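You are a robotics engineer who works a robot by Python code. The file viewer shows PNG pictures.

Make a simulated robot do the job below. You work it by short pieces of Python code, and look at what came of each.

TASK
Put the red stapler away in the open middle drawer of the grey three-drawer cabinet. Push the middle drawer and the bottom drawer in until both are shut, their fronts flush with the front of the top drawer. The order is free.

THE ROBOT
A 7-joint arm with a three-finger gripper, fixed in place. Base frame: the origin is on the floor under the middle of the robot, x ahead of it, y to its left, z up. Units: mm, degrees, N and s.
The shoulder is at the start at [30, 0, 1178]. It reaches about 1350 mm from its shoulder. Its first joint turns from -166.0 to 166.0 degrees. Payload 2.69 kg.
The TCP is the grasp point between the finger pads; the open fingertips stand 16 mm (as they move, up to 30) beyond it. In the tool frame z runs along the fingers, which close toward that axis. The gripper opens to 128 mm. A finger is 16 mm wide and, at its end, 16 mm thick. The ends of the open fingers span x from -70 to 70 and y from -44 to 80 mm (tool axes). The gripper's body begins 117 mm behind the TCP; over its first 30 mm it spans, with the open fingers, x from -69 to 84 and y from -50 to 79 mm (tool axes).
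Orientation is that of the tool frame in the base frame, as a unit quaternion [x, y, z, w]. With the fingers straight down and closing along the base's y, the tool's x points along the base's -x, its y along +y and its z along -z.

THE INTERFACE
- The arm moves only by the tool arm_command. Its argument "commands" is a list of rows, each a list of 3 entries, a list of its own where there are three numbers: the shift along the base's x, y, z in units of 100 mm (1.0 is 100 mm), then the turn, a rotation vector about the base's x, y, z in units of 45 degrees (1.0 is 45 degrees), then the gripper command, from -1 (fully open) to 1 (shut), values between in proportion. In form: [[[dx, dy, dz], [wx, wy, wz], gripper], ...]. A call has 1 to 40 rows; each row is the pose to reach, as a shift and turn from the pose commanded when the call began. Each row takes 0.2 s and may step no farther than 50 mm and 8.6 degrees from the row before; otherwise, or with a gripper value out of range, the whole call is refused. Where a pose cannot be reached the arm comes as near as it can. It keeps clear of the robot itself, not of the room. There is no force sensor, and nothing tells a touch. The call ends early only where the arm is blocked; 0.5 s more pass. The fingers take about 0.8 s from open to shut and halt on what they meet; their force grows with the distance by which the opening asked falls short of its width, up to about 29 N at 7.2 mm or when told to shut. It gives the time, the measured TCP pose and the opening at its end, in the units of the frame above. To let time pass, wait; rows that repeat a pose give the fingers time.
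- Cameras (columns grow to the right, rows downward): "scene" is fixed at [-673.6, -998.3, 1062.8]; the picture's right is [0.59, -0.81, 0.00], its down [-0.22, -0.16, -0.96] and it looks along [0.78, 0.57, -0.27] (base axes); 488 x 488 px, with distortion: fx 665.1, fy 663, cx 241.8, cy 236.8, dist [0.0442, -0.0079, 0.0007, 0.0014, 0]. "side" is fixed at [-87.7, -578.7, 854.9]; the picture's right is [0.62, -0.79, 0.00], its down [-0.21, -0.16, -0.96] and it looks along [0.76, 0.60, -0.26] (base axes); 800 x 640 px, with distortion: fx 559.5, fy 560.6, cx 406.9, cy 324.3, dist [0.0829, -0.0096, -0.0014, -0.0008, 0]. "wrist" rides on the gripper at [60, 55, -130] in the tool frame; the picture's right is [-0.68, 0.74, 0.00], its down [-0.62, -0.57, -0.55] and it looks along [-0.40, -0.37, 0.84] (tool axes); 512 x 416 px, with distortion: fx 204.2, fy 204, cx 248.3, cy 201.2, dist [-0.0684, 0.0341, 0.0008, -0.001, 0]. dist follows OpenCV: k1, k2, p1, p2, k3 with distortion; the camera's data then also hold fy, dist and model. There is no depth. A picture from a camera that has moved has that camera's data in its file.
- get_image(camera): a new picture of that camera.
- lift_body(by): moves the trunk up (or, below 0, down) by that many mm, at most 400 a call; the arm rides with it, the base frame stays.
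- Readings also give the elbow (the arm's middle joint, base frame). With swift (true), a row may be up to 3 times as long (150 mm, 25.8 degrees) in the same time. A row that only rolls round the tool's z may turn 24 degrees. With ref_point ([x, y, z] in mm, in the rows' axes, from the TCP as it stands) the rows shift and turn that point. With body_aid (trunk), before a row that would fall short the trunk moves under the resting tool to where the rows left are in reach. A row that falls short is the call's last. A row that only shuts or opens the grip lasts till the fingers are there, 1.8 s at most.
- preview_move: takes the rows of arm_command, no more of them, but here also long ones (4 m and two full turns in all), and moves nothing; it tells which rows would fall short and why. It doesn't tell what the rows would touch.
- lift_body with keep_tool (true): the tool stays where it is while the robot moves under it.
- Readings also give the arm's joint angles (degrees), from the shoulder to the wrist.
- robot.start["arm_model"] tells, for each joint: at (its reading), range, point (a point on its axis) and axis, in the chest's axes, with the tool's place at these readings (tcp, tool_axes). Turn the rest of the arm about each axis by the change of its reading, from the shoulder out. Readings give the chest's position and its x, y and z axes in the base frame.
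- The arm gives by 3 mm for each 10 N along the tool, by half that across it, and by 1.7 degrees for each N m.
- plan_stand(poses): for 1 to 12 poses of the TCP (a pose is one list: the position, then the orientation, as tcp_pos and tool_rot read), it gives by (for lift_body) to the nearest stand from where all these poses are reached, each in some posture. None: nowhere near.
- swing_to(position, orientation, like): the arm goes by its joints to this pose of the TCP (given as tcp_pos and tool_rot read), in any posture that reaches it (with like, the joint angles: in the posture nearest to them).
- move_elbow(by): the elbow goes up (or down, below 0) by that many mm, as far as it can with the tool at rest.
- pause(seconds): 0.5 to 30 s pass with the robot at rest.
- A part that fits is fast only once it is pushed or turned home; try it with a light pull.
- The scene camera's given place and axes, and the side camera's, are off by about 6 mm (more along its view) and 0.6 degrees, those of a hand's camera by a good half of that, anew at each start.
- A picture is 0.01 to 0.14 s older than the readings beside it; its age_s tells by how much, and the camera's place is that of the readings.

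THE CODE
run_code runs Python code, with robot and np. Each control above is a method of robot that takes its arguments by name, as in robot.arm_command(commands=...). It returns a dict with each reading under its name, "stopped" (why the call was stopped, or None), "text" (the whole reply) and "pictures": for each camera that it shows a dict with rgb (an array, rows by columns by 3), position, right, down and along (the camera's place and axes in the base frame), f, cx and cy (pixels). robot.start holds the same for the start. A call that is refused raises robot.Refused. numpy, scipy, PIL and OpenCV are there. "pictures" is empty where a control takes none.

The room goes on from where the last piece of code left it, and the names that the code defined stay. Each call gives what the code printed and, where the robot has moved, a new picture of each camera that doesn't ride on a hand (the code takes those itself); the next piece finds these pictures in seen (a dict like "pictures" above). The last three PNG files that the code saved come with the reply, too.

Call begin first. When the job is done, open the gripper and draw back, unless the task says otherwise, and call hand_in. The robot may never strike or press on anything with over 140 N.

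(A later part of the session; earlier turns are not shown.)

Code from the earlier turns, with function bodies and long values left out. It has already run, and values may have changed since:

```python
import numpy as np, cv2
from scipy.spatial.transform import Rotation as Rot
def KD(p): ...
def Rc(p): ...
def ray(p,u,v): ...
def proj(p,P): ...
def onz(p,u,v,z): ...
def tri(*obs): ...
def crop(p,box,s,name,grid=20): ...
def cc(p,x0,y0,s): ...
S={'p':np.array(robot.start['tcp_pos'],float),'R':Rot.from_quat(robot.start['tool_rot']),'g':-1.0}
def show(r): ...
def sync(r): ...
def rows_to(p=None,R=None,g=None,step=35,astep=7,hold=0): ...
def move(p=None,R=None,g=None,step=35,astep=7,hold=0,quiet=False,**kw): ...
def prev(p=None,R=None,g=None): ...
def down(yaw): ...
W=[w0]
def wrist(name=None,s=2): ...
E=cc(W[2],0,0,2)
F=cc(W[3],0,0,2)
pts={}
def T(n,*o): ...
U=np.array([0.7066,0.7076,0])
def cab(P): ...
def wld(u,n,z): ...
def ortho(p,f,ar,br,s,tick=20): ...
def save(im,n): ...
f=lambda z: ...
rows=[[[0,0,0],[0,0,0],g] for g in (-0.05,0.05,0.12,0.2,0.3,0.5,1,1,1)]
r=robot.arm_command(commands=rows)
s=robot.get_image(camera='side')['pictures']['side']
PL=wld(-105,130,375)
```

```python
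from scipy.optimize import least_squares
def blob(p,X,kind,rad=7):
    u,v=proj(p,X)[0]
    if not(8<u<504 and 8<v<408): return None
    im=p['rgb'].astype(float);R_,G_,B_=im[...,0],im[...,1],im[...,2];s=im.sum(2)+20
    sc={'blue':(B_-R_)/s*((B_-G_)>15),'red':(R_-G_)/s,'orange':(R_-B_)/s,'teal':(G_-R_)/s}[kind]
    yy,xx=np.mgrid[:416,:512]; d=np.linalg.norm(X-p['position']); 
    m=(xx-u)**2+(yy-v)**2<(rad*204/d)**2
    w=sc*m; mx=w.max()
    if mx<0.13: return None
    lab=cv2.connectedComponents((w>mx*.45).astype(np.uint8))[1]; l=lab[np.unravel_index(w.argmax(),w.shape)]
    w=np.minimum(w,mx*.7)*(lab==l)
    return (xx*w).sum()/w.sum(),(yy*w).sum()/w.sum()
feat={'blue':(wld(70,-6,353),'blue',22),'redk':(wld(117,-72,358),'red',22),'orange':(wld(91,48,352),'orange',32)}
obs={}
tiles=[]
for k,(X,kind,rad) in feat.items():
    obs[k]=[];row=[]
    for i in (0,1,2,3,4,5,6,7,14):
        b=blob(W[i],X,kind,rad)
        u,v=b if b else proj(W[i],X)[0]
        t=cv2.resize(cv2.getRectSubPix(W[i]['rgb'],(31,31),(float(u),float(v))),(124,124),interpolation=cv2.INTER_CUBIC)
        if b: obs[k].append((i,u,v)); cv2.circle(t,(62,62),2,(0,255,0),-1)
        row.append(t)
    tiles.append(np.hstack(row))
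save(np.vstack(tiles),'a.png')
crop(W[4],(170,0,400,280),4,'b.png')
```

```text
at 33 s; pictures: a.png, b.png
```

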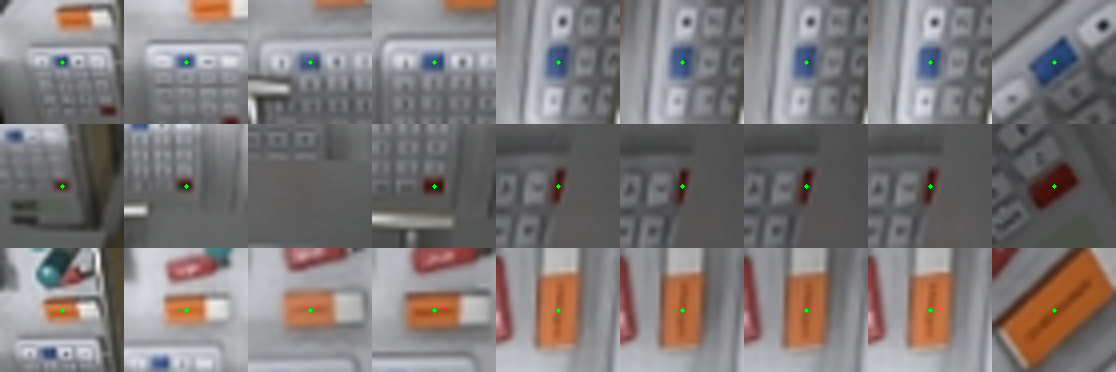

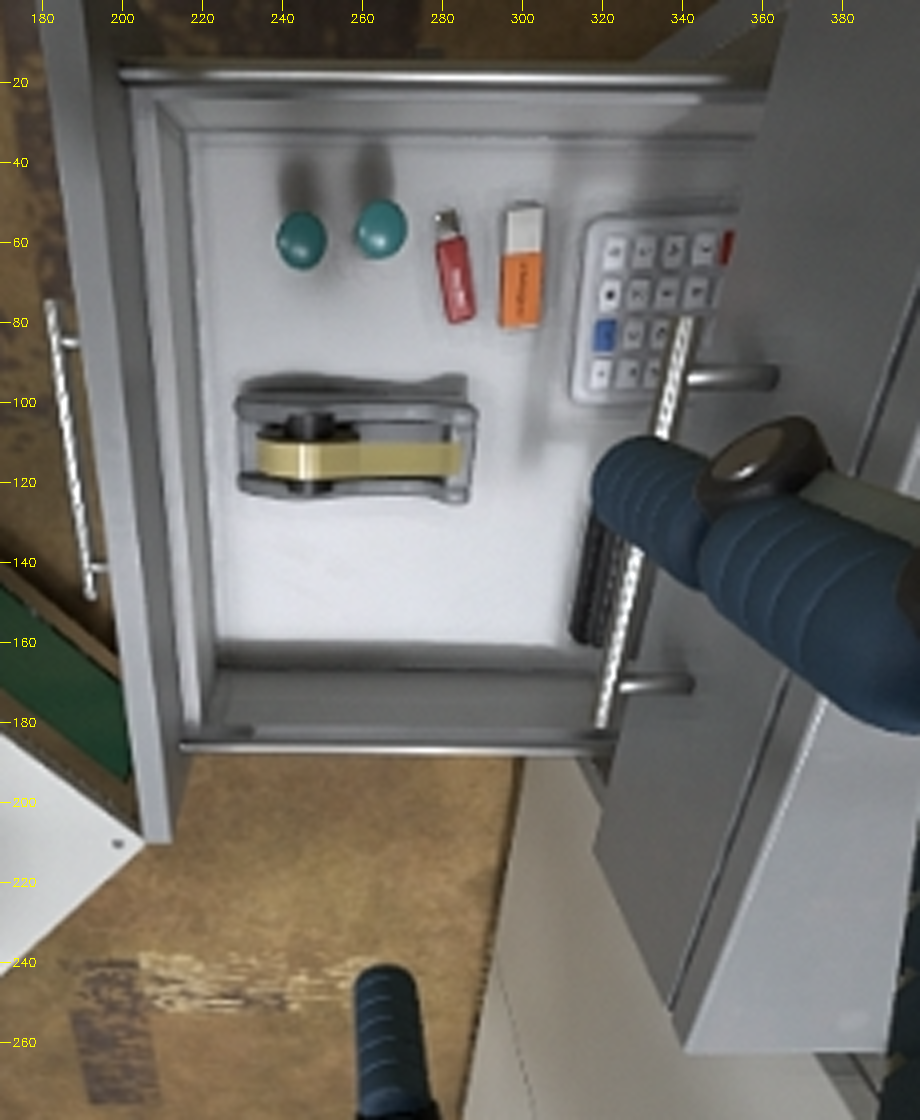

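```python
G=cc(W[4],170,0,4);H=cc(W[8],0,0,2);I_=cc(W[9],0,0,2);J_=cc(W[10],0,0,2);K_=cc(W[13],0,0,2);L_=cc(W[14],0,0,2)
idx=lambda p:[i for i,w in enumerate(W) if w is p][0]
OB={k:[(idx(p),u,v) for p,u,v in o] for k,(X,o) in pts.items() if not k.startswith(('tape','floor','punch','calc','orange','glue'))}
def add(k,*o): OB.setdefault(k,[]).extend([(idx(p),u,v) for p,u,v in o])
add('top far front',H(411,138),I_(342,203),J_(267,209),K_(326,190))
add('top near front',G(686,1052),H(448,555),I_(417,609),J_(400,689),K_(412,624))
add('mid far outer top',H(158,139),I_(96,180),K_(66,171))
add('mid near outer top',G(143,843),L_(166,256))
add('mid near inner top',G(170,843),L_(199,280))
add('mid handle far',G(51,300)); add('mid handle near',G(91,600))
add('top handle far',G(686,317)); add('top handle near',G(603,729))
add('top front near bottom',G(595,852))
OB['blue']=obs['blue'];OB['orange']=obs['orange'];OB['redk']=[o for o in obs['redk'] if o[0] in (0,1,3,14)]
def corr(p,h):
    q=dict(p);R0=Rc(p);R1=Rot.from_rotvec(np.radians(h[:3])).as_matrix()@R0
    q['right'],q['down'],q['along']=R1;q['position']=np.array(p['position'])+R0.T@h[3:6];return q
keys=list(OB)
X0=np.array([tri(*[(W[i],u,v) for i,u,v in OB[k]])[0] for k in keys])
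def res(x):
    h=x[:6];X=x[6:].reshape(-1,3);Q=[corr(w,h) for w in W];r=[]
    for k,P in zip(keys,X):
        for i,u,v in OB[k]: r+=list((proj(Q[i],P)[0]-[u,v])/0.4)
    return np.r_[r,h[:3]/0.3,h[3:]/2.5]
sol=least_squares(res,np.r_[np.zeros(6),X0.ravel()],loss='soft_l1')
HE=sol.x[:6];np.set_printoptions(precision=2);print(HE,np.sqrt(np.mean(res(sol.x)**2))*.4)
XB=dict(zip(keys,sol.x[6:].reshape(-1,3)))
for k in keys: print(k,cab(XB[k]))
for z in (335,341,347):
    print(z,[cab(onz(corr(o[0],HE),o[1],o[2],z))[:2] for o in (G(187,131),G(217,669),L_(912,295))])
save(np.vstack([np.hstack([ortho(corr(W[i],HE),lambda a,b:wld(a,b,341),(-220,220),(-60,300),1.6,40) for i in ii]) for ii in ((2,3),(6,14))]),'b.png')
```

```text
[ 0.24  0.31  0.06 -0.19  2.37  1.07] 0.31140567947952474
top far front [206.86  -3.57 677.23]
top near front [-209.41   -2.95  680.36]
mid far outer top [204.76 277.31 515.83]
mid far inner top [205.09 261.28 519.35]
mid near outer top [-208.94  277.35  518.7 ]
mid near inner top [-211.71  260.84  515.23]
mid handle far [ 81.31 316.08 419.06]
mid handle near [-86.82 316.27 421.39]
top handle far [ 81.2   36.68 589.88]
top handle near [-87.98  35.68 589.83]
top front far bottom [204.26  -2.01 523.42]
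top front near bottom [-213.52   -4.08  519.8 ]
blue [ 64.3   -5.56 361.72]
orange [ 87.58  48.39 355.75]
redk [110.39 -70.21 367.13]
335 [array([164.01, 247.51]), array([-173.37,  248.81]), array([ 170.93, -182.64])]
341 [array([163.27, 246.73]), array([-170.7 ,  248.02]), array([ 167.59, -176.87])]
347 [array([162.53, 245.96]), array([-168.03,  247.23]), array([ 164.26, -171.09])]
at 33 s; pictures: b.png
```

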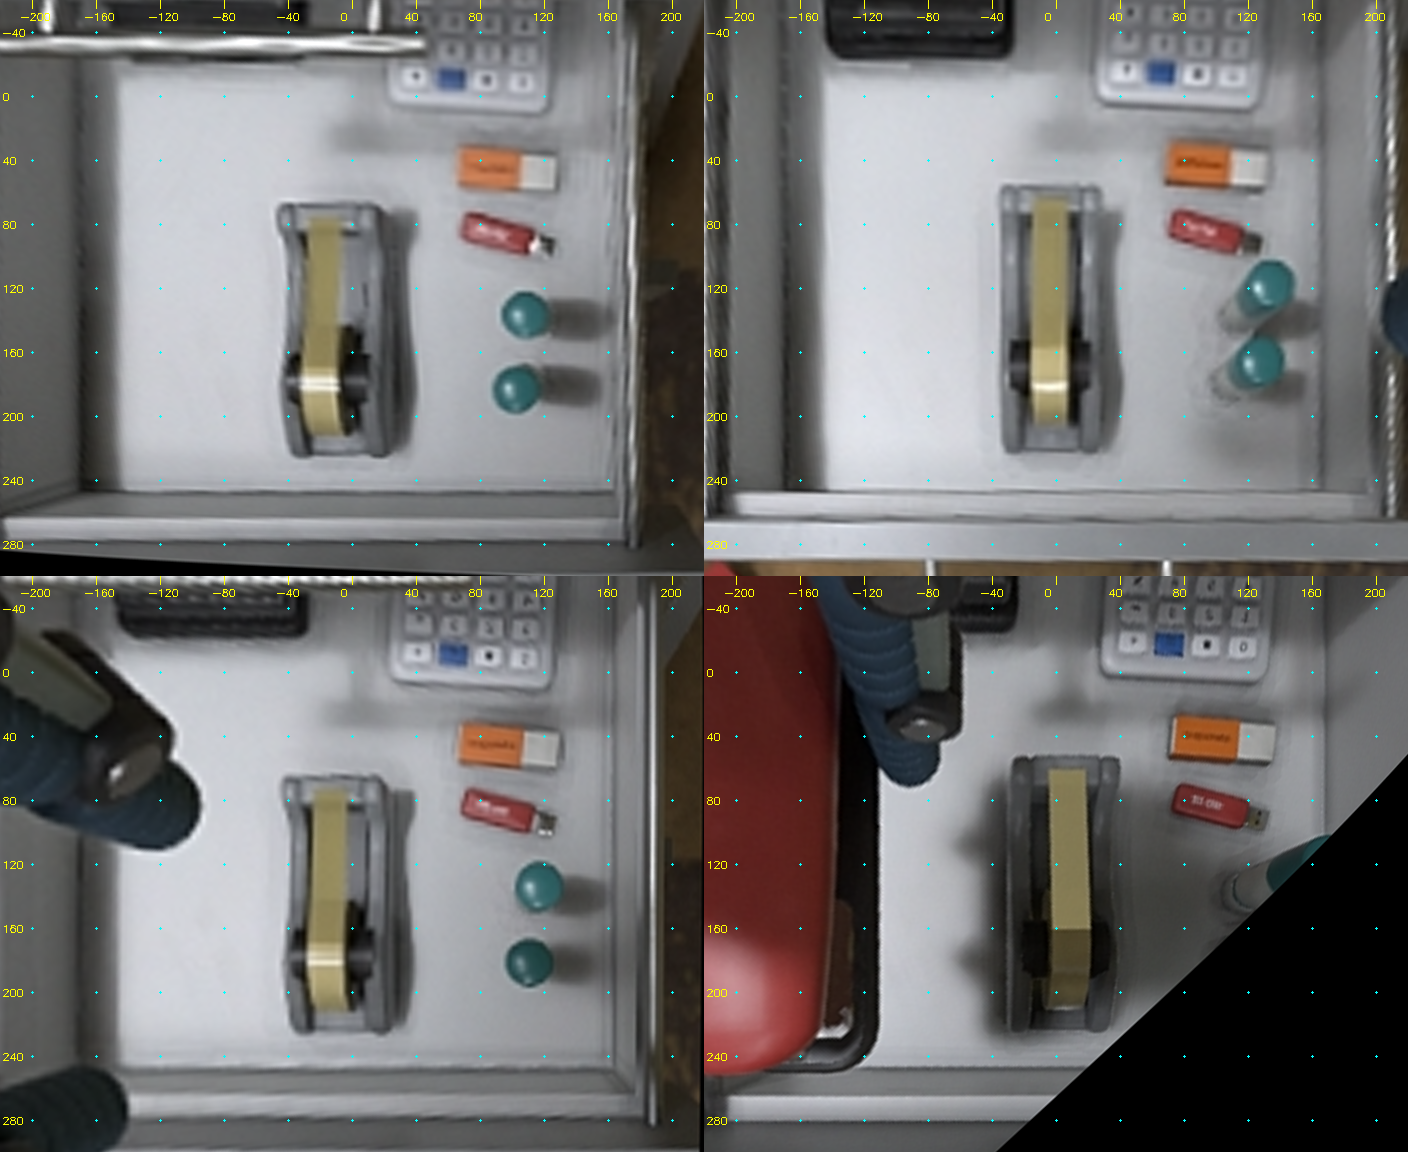

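```python
prev(wld(-107,138,378))
move(wld(-107,138,490),step=15)
move(wld(-107,138,400),step=12); wrist('a.png')
print(cab(S['r']['tcp_pos']))
```

```text
every row is in reach
t 35.2 stopped None tcp [577.4, -196.5, 489.9] rot [0.381, 0.924, -0.001, 0.0] gap 55.5 
  J [19.6, 52.2, 45.4, 76.5, -1.5, 5.9, 26.8] elbow [484.5, -161.9, 1274.0] trunk [-132.0, 218.0]
t 37.1 stopped None tcp [579.0, -195.5, 401.7] rot [0.381, 0.924, -0.001, 0.0] gap 55.5 
  J [19.5, 62.9, 44.5, 67.8, -1.9, 4.8, 27.3] elbow [497.9, -162.5, 1182.1] trunk [-132.0, 218.0]
W 15 [ 574.1 -114.3  530.5]
[-106.04  138.6   401.7 ]
at 37 s; pictures: scene, side, a.png
```

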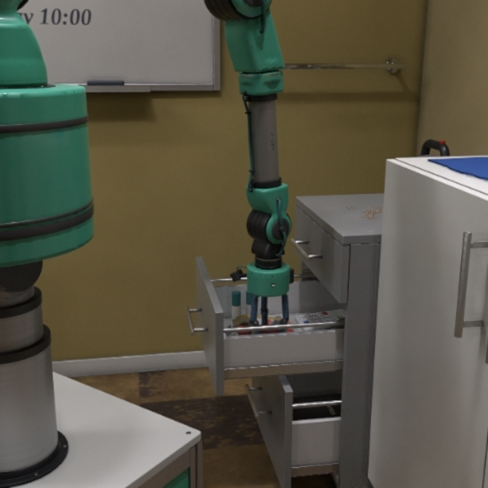

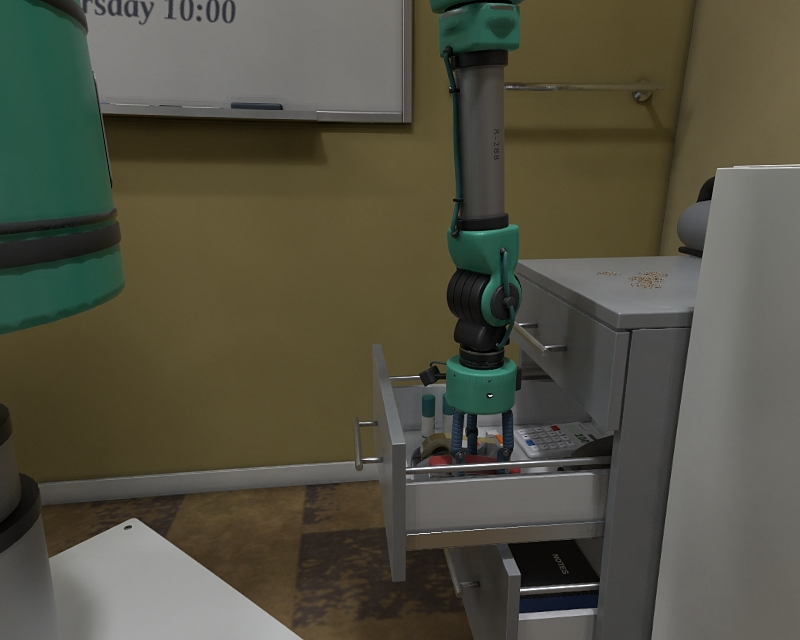

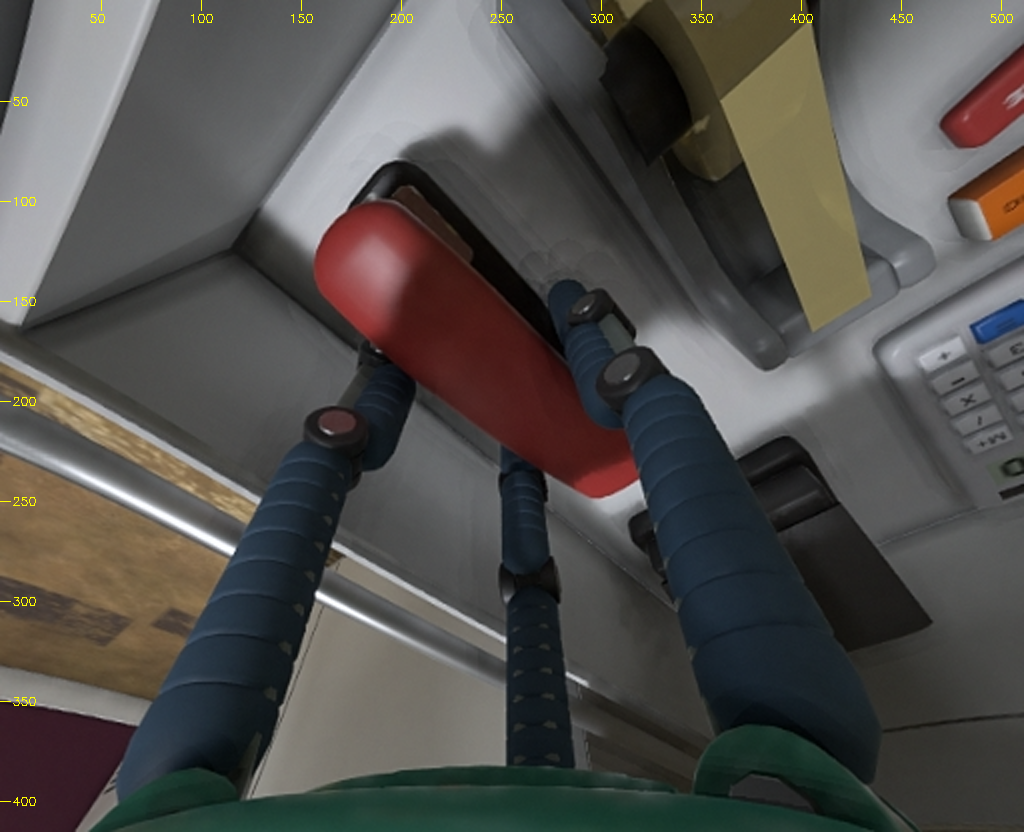

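```python
M_=cc(W[15],0,0,2)
def tric(*o): 
    X,r=tri(*[(corr(p,HE),u,v) for p,u,v in o]); return cab(X),r
print('corner',tric(M_(234,249),G(217,669)))
for z in (341,347,353): print(z,cab(onz(corr(W[15],HE),*M_(234,249)[1:],z)),cab(onz(corr(W[15],HE),*M_(398,0)[1:],z)),cab(onz(corr(W[15],HE),*M_(600,547)[1:],z)))
ims=[]
for z in (388,383):
    r=move(wld(-107,138,z),step=4,hold=1); ims.append(cv2.resize(wrist()['rgb'][40:260,100:340],None,fx=3,fy=3,interpolation=cv2.INTER_CUBIC))
save(np.hstack(ims),'a.png')
```

```text
corner (array([-167.2 ,  247.25,  348.5 ]), [0.3, 0.3])
341 [-171.61  249.49  341.  ] [-52.21 251.44 341.  ] [-171.02  -39.4   341.  ]
347 [-167.89  247.85  347.  ] [-52.26 249.75 347.  ] [-167.32  -31.91  347.  ]
353 [-164.17  246.22  353.  ] [-52.32 248.05 353.  ] [-163.62  -24.42  353.  ]
t 38.4 stopped None tcp [578.4, -195.1, 388.9] rot [0.381, 0.924, -0.001, 0.0] gap 55.5 
  J [19.6, 64.4, 44.2, 66.6, -1.9, 4.7, 27.2] elbow [494.5, -168.1, 1174.3] trunk [-132.0, 218.0]
W 16 [ 575.5 -113.4  519.2]
t 39.1 stopped None tcp [579.5, -195.6, 385.3] rot [0.381, 0.924, -0.001, 0.0] gap 55.5 
  J [19.6, 65.1, 44.1, 66.0, -1.8, 4.8, 27.1] elbow [497.9, -167.3, 1165.8] trunk [-132.0, 218.0]
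W 17 [ 576.4 -116.2  513.8]
at 39 s; pictures: scene, side, a.png
```

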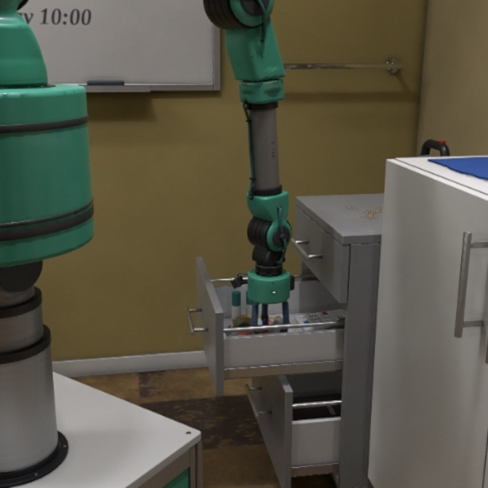

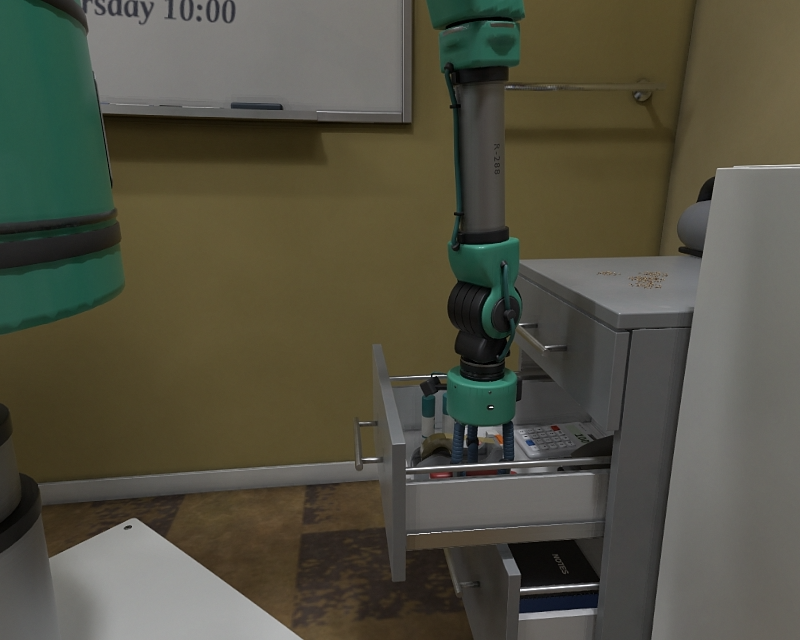

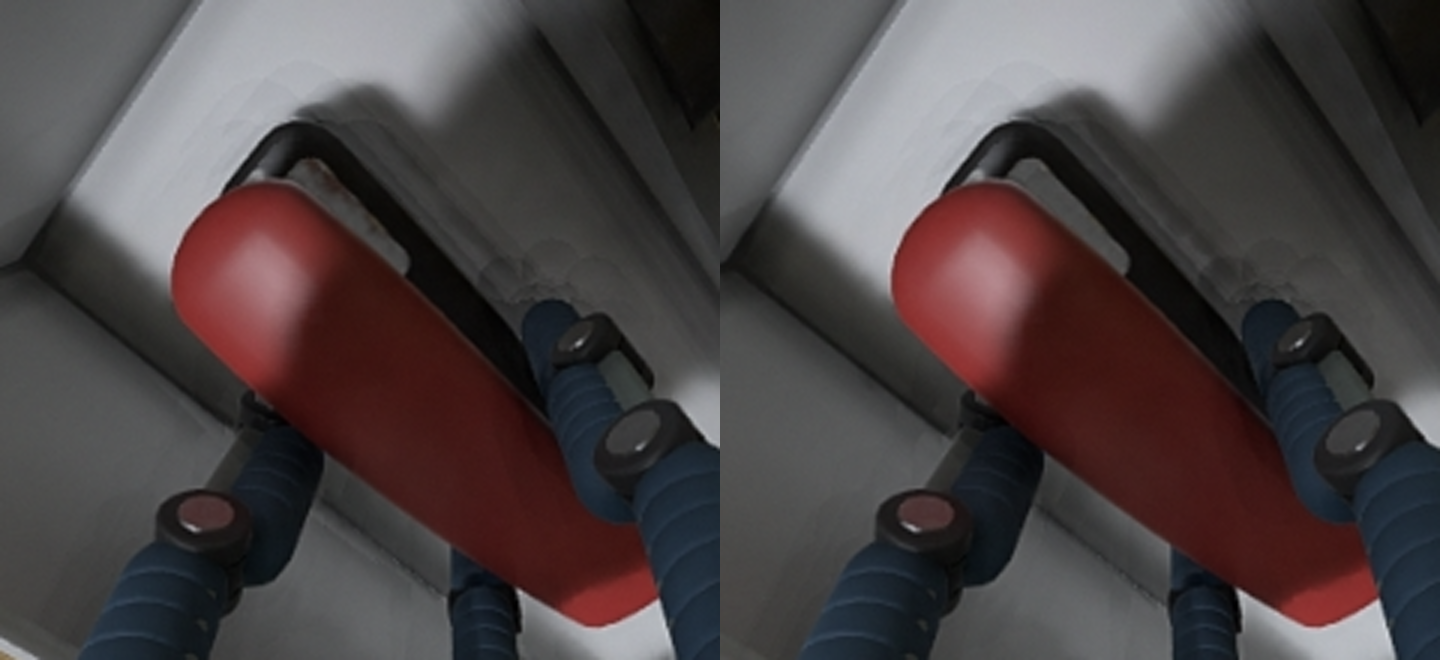

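```python
ims=[]
for z in (380.5,378):
    r=move(wld(-107,138,z),step=2,hold=1); ims.append(cv2.resize(wrist()['rgb'][40:260,100:340],None,fx=3,fy=3,interpolation=cv2.INTER_CUBIC))
save(np.hstack(ims),'a.png')
def shift(a,b,box):
    x0,y0,x1,y1=box
    f=lambda p:cv2.GaussianBlur(cv2.cvtColor(p['rgb'],cv2.COLOR_RGB2GRAY).astype(np.float32),(0,0),.7)
    t=f(a)[y0:y1,x0:x1];M=np.float32([[1,0,x0],[0,1,y0]])
    _,M=cv2.findTransformECC(t,f(b),M,cv2.MOTION_TRANSLATION,(3,100,1e-6),None,1);return M[:,2]-[x0,y0]
for i in (16,17,18): print(i,shift(W[i],W[i+1],(440,20,505,200)),shift(W[i],W[i+1],(5,120,90,260)))
```

```text
t 39.8 stopped None tcp [579.1, -196.3, 380.5] rot [0.381, 0.924, -0.001, 0.0] gap 55.5 
  J [19.6, 65.4, 44.1, 65.7, -1.9, 4.7, 27.3] elbow [496.4, -164.9, 1167.9] trunk [-132.0, 218.0]
W 18 [ 575.7 -115.2  511.1]
t 40.8 stopped None tcp [578.7, -197.3, 378.7] rot [0.381, 0.924, -0.002, 0.001] gap 55.5 
  J [19.7, 65.8, 44.0, 65.5, -1.6, 4.6, 26.8] elbow [497.9, -167.7, 1163.2] trunk [-132.0, 218.0]
W 19 [ 573.7 -115.1  507.8]
16 [7.9  0.34] [-13.13   4.3 ]
17 [3.86 1.79] [-6.08  4.06]
18 [7.12 0.05] [-7.7   2.55]
at 41 s; pictures: scene, side, a.png
```

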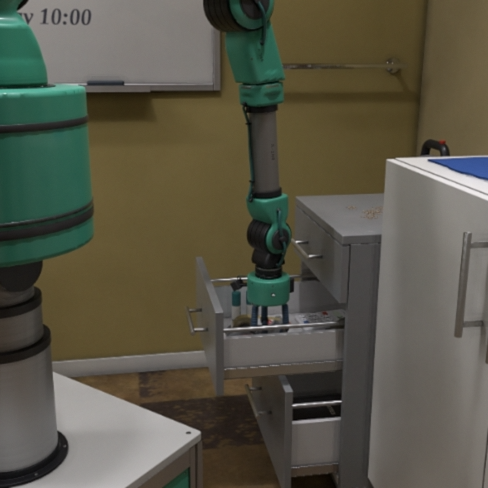

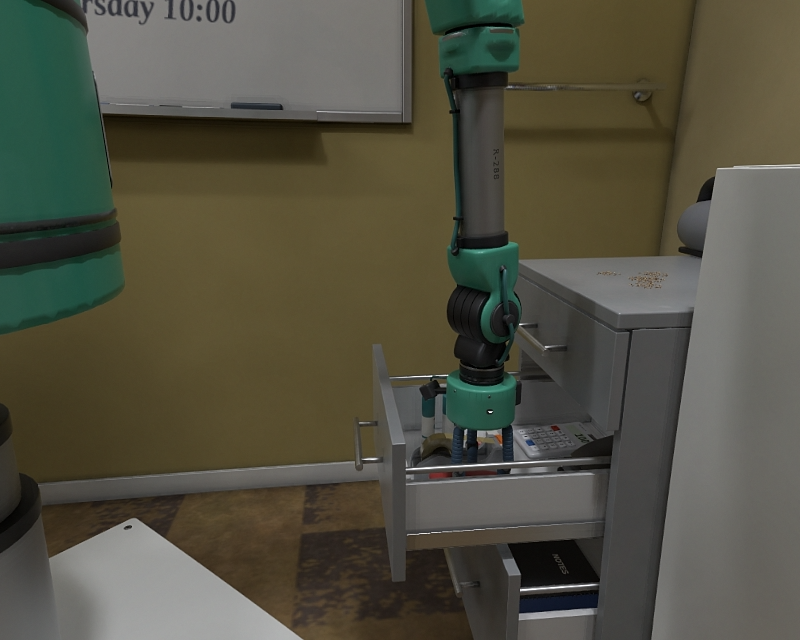

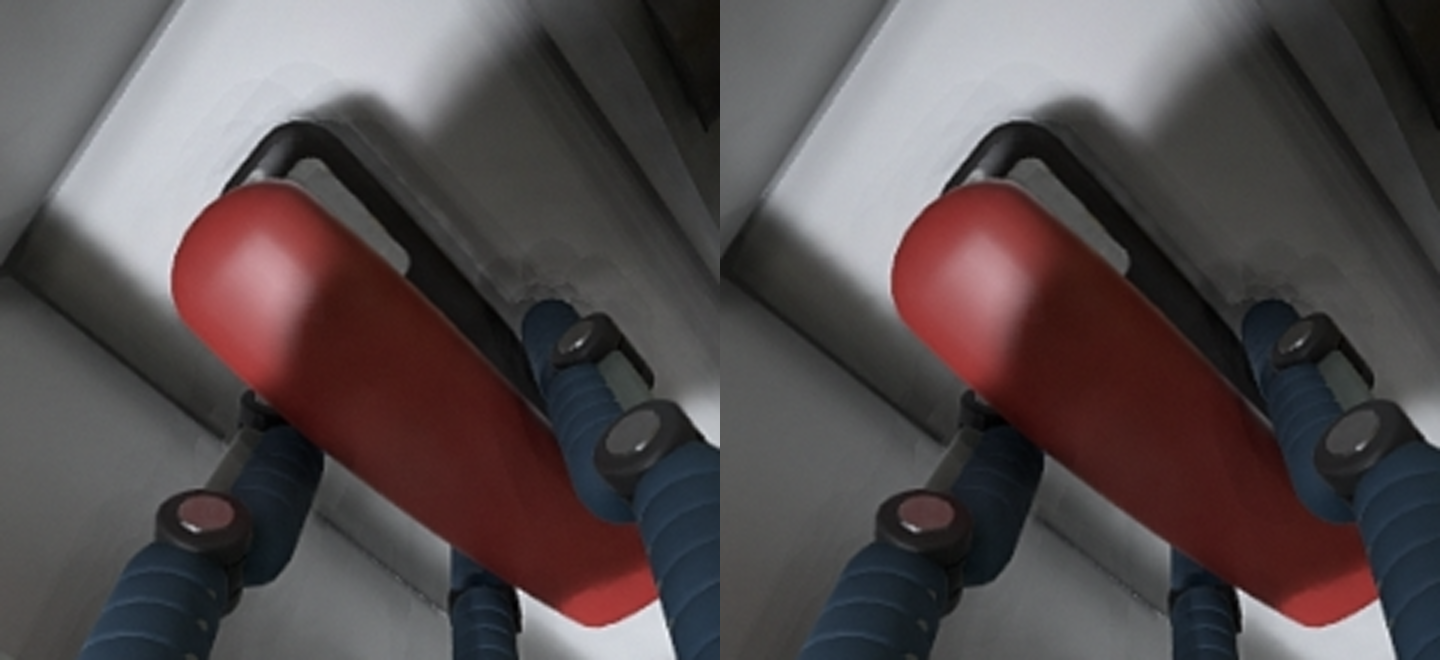

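```python
r=move(wld(-107,138,376),step=2,hold=1); wrist('a.png')
i=19;print(i,shift(W[i],W[i+1],(440,20,505,200)),shift(W[i],W[i+1],(5,120,90,260)),shift(W[i],W[i+1],(160,85,225,140)))
```

```text
t 41.2 stopped None tcp [578.7, -197.4, 378.6] rot [0.381, 0.924, -0.001, 0.001] gap 55.5 
  J [19.7, 65.9, 43.9, 65.5, -0.9, 4.5, 26.1] elbow [497.9, -167.7, 1163.2] trunk [-132.0, 218.0]
W 20 [ 573.6 -115.2  507.8]
19 [-0.04 -0.26] [-0.95  0.05] [-0.03  0.  ]
at 41 s; pictures: scene, side, a.png
```

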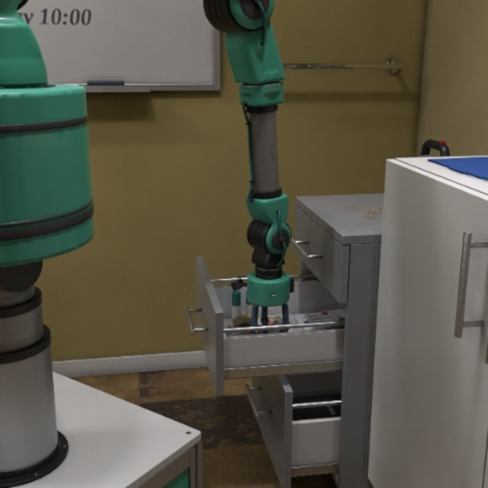

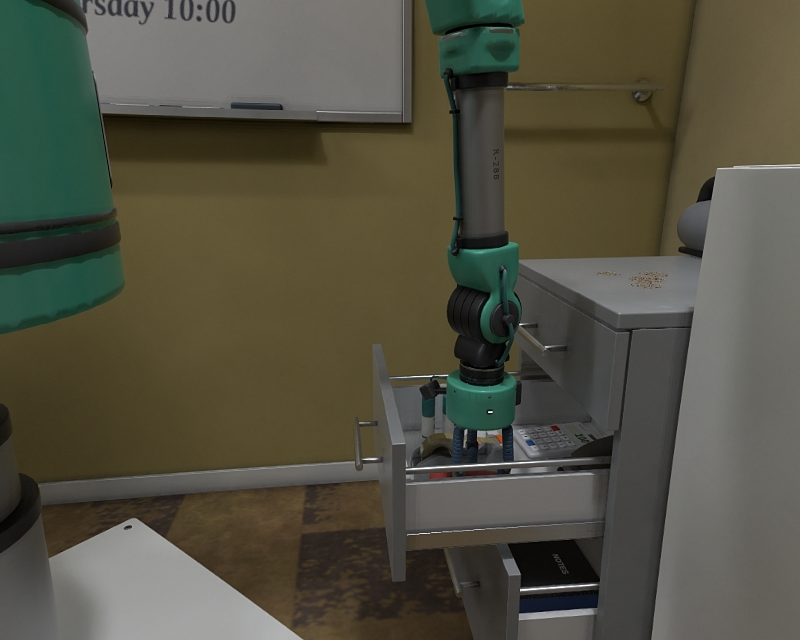

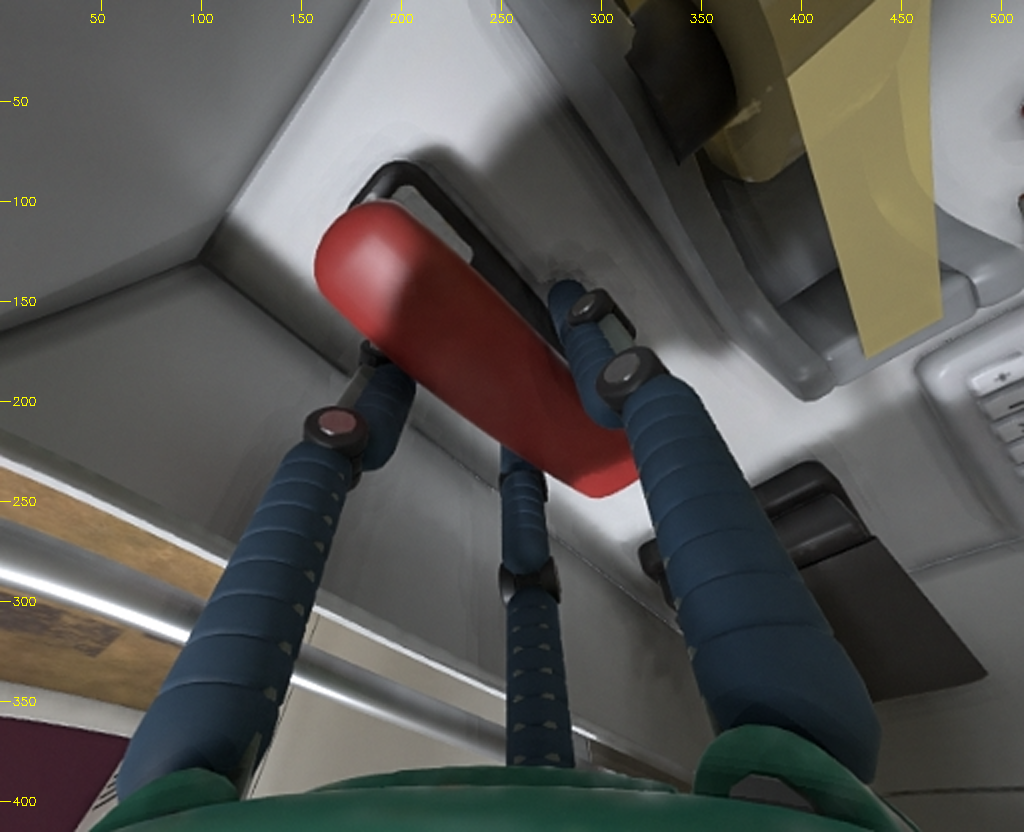

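```python
move(wld(-107,138,378),step=2)
move(g=0.1,hold=1)
move(g=-0.28,hold=3); wrist('a.png')
move(wld(-107,138,400),step=6)
move(wld(-107,138,470),step=14); wrist('b.png')
```

```text
t 41.6 stopped None tcp [578.8, -197.4, 378.7] rot [0.381, 0.924, -0.002, 0.001] gap 55.5 
  J [19.7, 65.8, 44.0, 65.5, -1.6, 4.6, 26.9] elbow [498.8, -165.4, 1161.4] trunk [-132.0, 218.0]
t 42.5 stopped None tcp [578.9, -197.4, 378.3] rot [0.381, 0.924, -0.002, 0.001] gap 57.5 
  J [19.7, 65.8, 44.0, 65.4, -1.8, 4.6, 27.1] elbow [496.2, -166.8, 1162.4] trunk [-132.0, 218.0]
t 43.9 stopped None tcp [579.0, -197.4, 378.3] rot [0.381, 0.924, -0.002, 0.001] gap 81.6 
  J [19.7, 65.8, 44.0, 65.4, -1.8, 4.6, 27.1] elbow [496.2, -166.8, 1162.4] trunk [-132.0, 218.0]
W 21 [ 574.1 -115.2  507.5]
t 45.3 stopped None tcp [578.1, -196.0, 400.8] rot [0.381, 0.924, -0.002, 0.001] gap 81.6 
  J [19.6, 63.0, 44.6, 67.7, -1.8, 4.6, 27.1] elbow [494.8, -165.6, 1182.7] trunk [-132.0, 218.0]
t 46.8 stopped None tcp [580.0, -195.4, 471.8] rot [0.381, 0.924, -0.002, 0.001] gap 81.6 
  J [19.5, 54.4, 45.6, 74.4, -1.5, 5.5, 27.0] elbow [489.2, -164.6, 1252.9] trunk [-132.0, 218.0]
W 22 [ 577.  -114.3  599.6]
at 47 s; pictures: scene, side, a.png, b.png
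```

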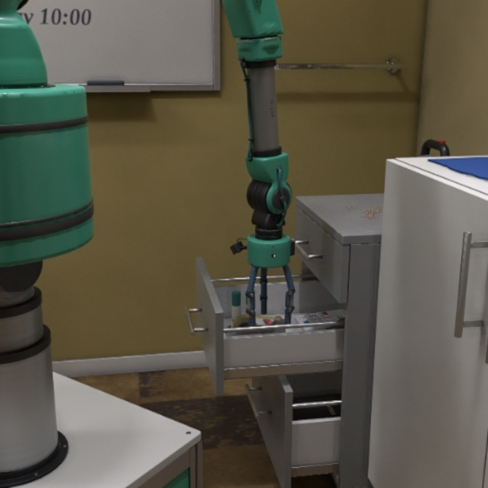

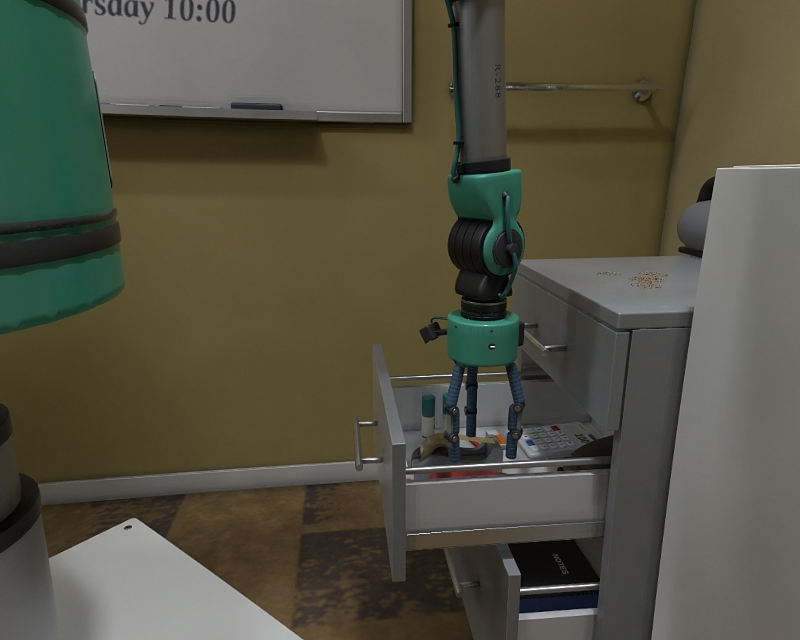

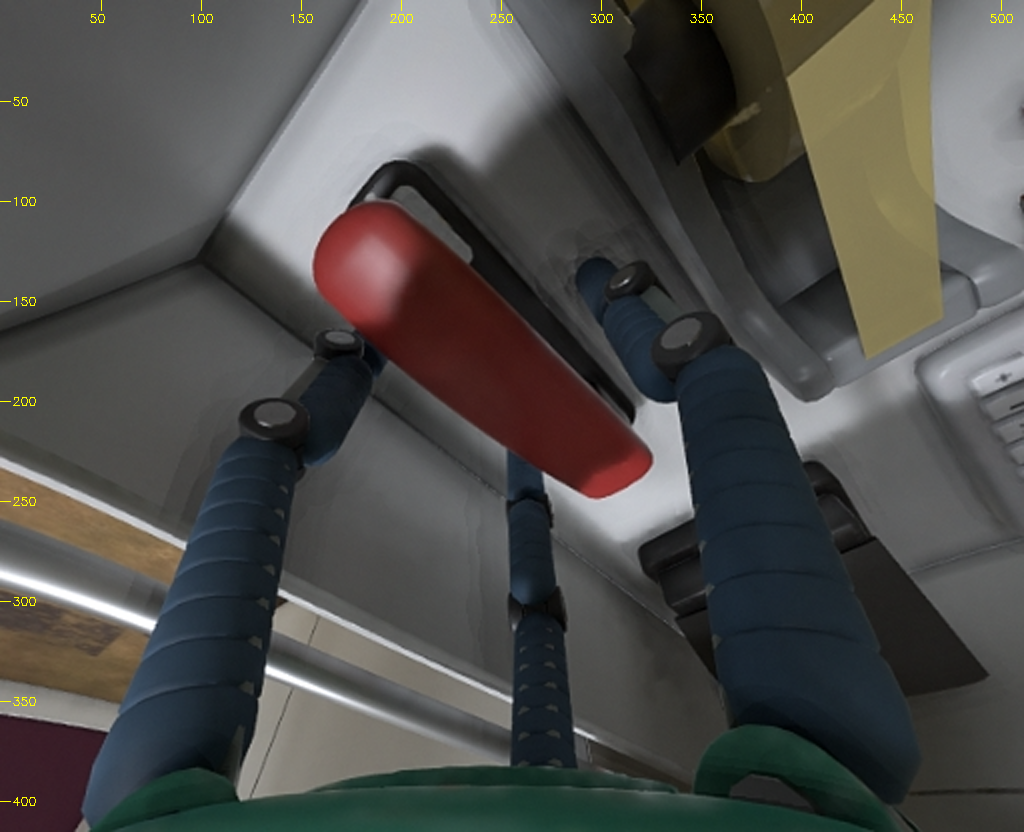

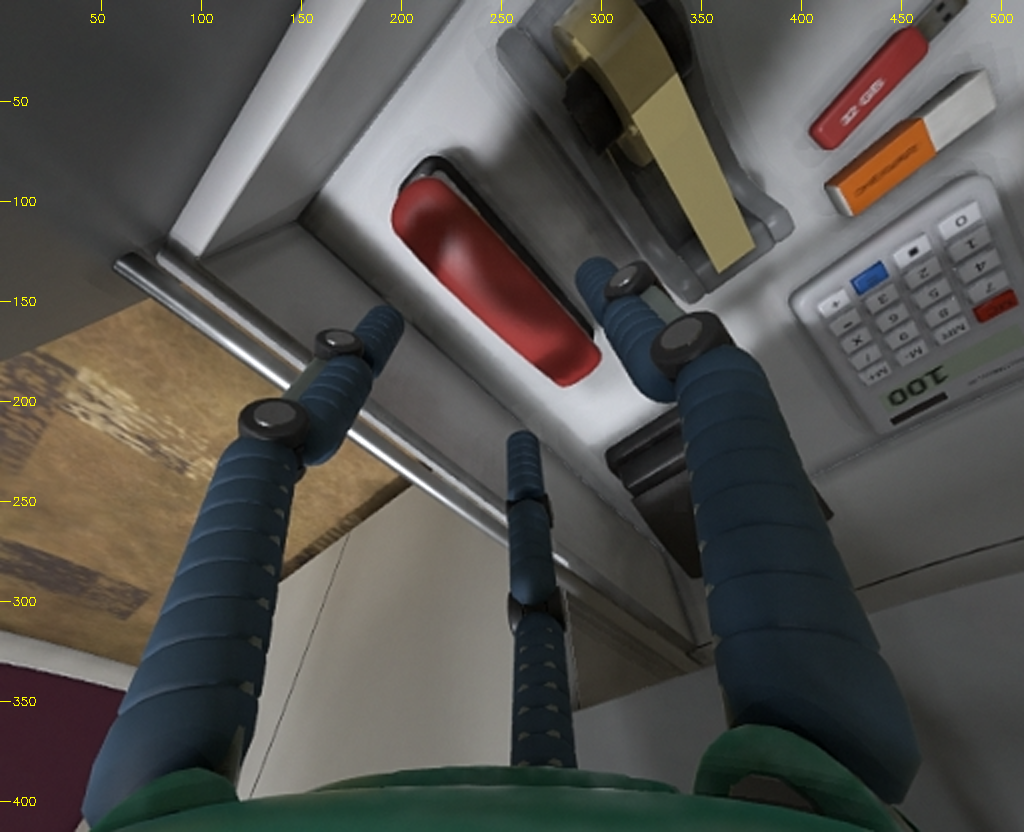

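```python
move(wld(-107,140,720),step=25)
move(wld(-20,300,740),down(0),step=30); wrist('a.png')
X,r=tri((corr(W[1],HE),)+E(218,137)[1:],(corr(W[3],HE),)+F(188,42)[1:],(corr(W[0],HE),)+E(115,243)[1:]);print('platform corner',X,cab(X),r)
def tilt(th,yaw=0): return Rot.from_rotvec(-U*np.radians(th))*down(yaw)
P=lambda p,R:list(map(float,p))+list(map(float,R.as_quat()))
print(robot.plan_stand(poses=[P(wld(0,n,z),tilt(50)) for n,z in ((340,600),(340,490),(25,490),(200,255),(25,255))])['text'])
prev(wld(0,345,600),tilt(50)); prev(wld(0,345,490),tilt(50)); prev(wld(0,25,490),tilt(50)); prev(wld(0,25,255),tilt(50))
```

```text
t 49.4 stopped None tcp [577.8, -196.6, 719.3] rot [0.381, 0.924, -0.002, 0.001] gap 81.6 
  J [19.6, 27.4, 43.3, 94.0, -0.6, 15.2, 25.9] elbow [410.7, -134.2, 1478.3] trunk [-132.0, 218.0]
t 51.9 stopped None tcp [527.1, -19.4, 738.8] rot [0.0, 1.0, -0.003, 0.0] gap 81.6 
  J [2.0, 19.9, 46.7, 103.5, -1.6, 9.9, -0.5] elbow [397.3, -14.2, 1510.9] trunk [-132.0, 218.0]
W 23 [467.5  35.8 866.5]
platform corner [ 267.7 -236.6  313.6] [-355.08  329.83  313.6 ] [1.9, 1.4, 0.5]
by: -100.0
every row is in reach
every row is in reach
every row is in reach
every row is in reach
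at 52 s; pictures: scene, side, a.png
```

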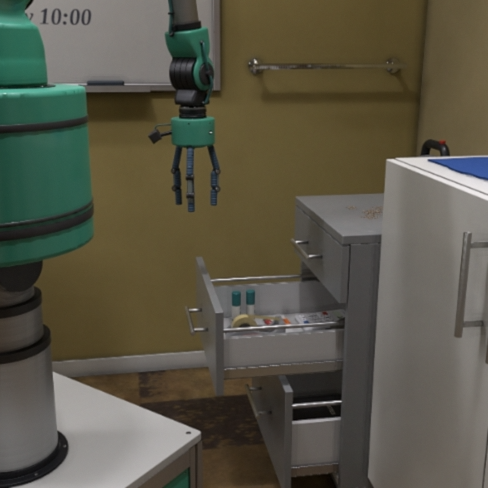

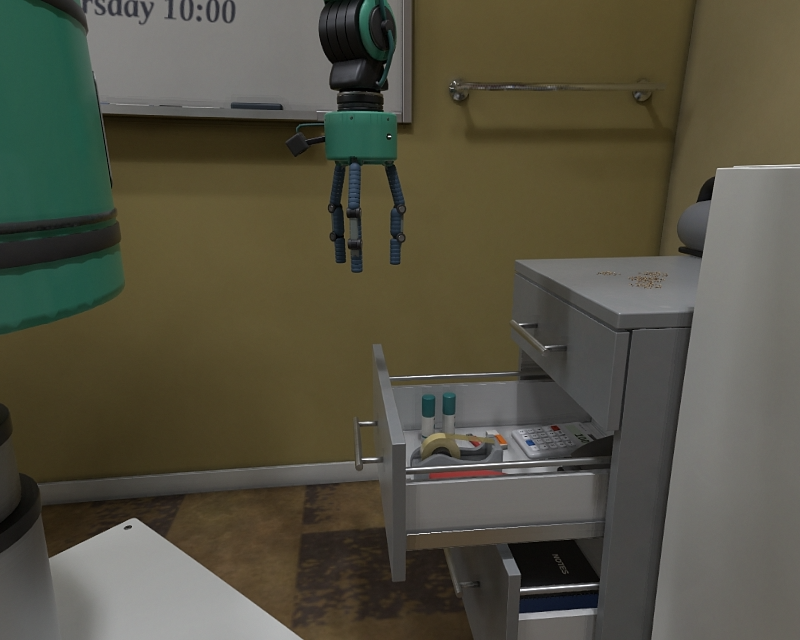

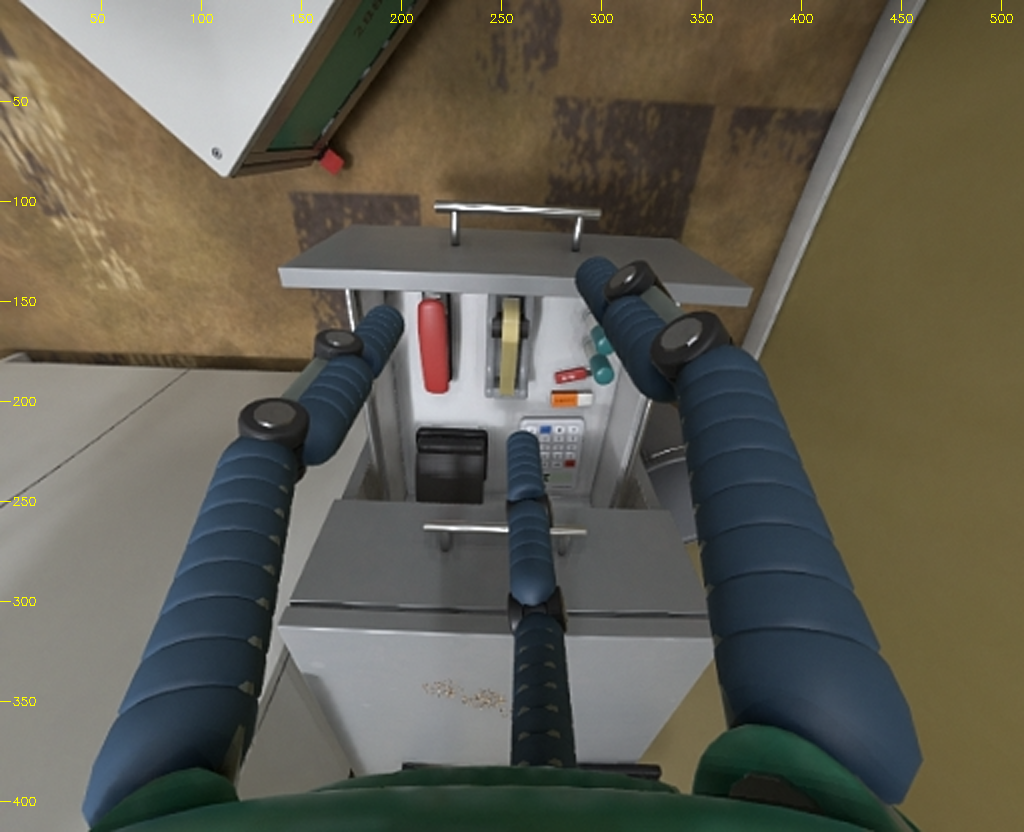

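```python
move(g=1)
move(wld(0,345,640),tilt(50),step=20,astep=3.5)
print(cab(S['r']['tcp_pos']),(Rot.from_quat(S['r']['tool_rot'])*S['R'].inv()).as_rotvec(degrees=True))
```

```text
t 53.7 stopped None tcp [527.5, -18.4, 740.0] rot [0.0, 1.0, -0.003, 0.0] gap 2.3 
  J [1.9, 19.8, 46.7, 103.5, -1.7, 9.9, -0.3] elbow [396.5, -11.3, 1515.1] trunk [-132.0, 218.0]
t 57.1 stopped None tcp [508.1, 24.9, 641.6] rot [0.001, 0.905, -0.3, 0.302] gap 2.3 
  J [-28.7, 12.1, 90.5, 76.3, -105.3, 50.0, 133.7] elbow [307.7, 153.9, 1329.3] trunk [-132.0, 218.0]
[ -0.18 344.5  641.6 ] [-0.15 -0.39 -0.05]
at 57 s; pictures: scene, side
```

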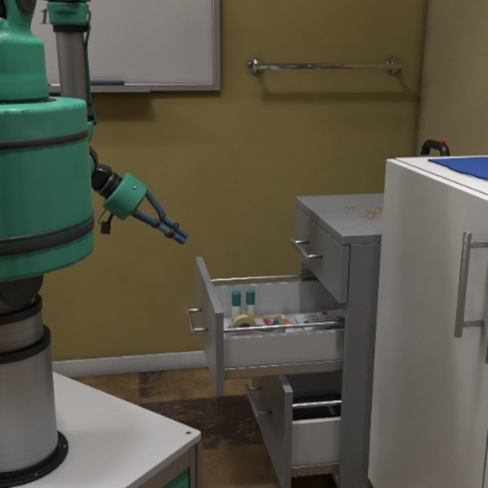

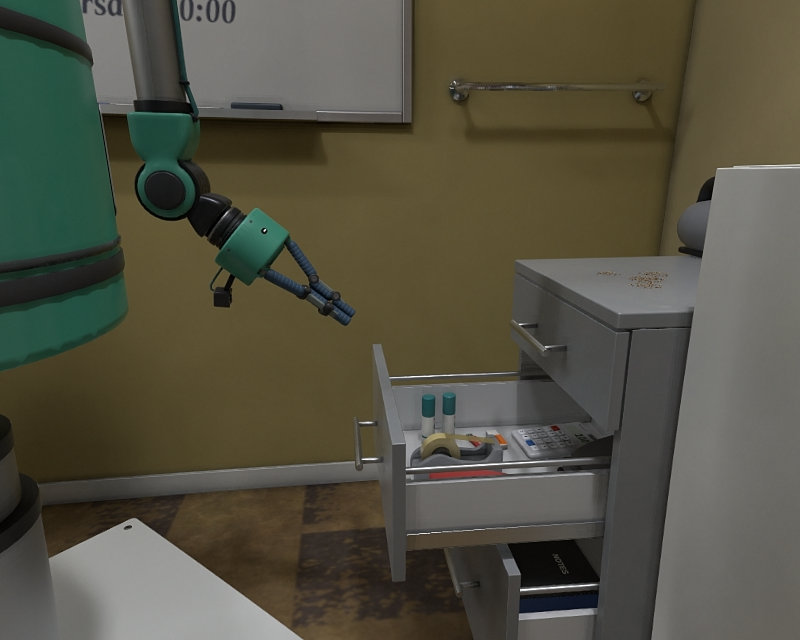

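```python
prev(wld(0,335,490))
move(wld(0,335,490),step=18)
move(wld(0,322,490),step=6); wrist('a.png')
print(cab(S['r']['tcp_pos']))
s=robot.get_image(camera='side')['pictures']['side'];crop(s,(280,300,480,500),5,'b.png',20)
```

```text
every row is in reach
t 59.3 stopped None tcp [516.1, 19.4, 489.5] rot [0.001, 0.905, -0.301, 0.301] gap 2.3 
  J [-27.2, 38.8, 84.8, 61.6, -111.8, 52.1, 141.4] elbow [364.1, 170.6, 1180.8] trunk [-109.0, 241.0]
t 60.2 stopped None tcp [524.2, 8.7, 489.4] rot [0.001, 0.906, -0.3, 0.3] gap 2.3 
  J [-25.1, 38.7, 84.9, 61.3, -113.5, 52.0, 140.9] elbow [371.4, 162.4, 1180.7] trunk [-102.0, 248.0]
W 24 [416.5 113.  509.8]
[ -0.27 321.66 489.4 ]
at 60 s; pictures: scene, side, a.png, b.png
```

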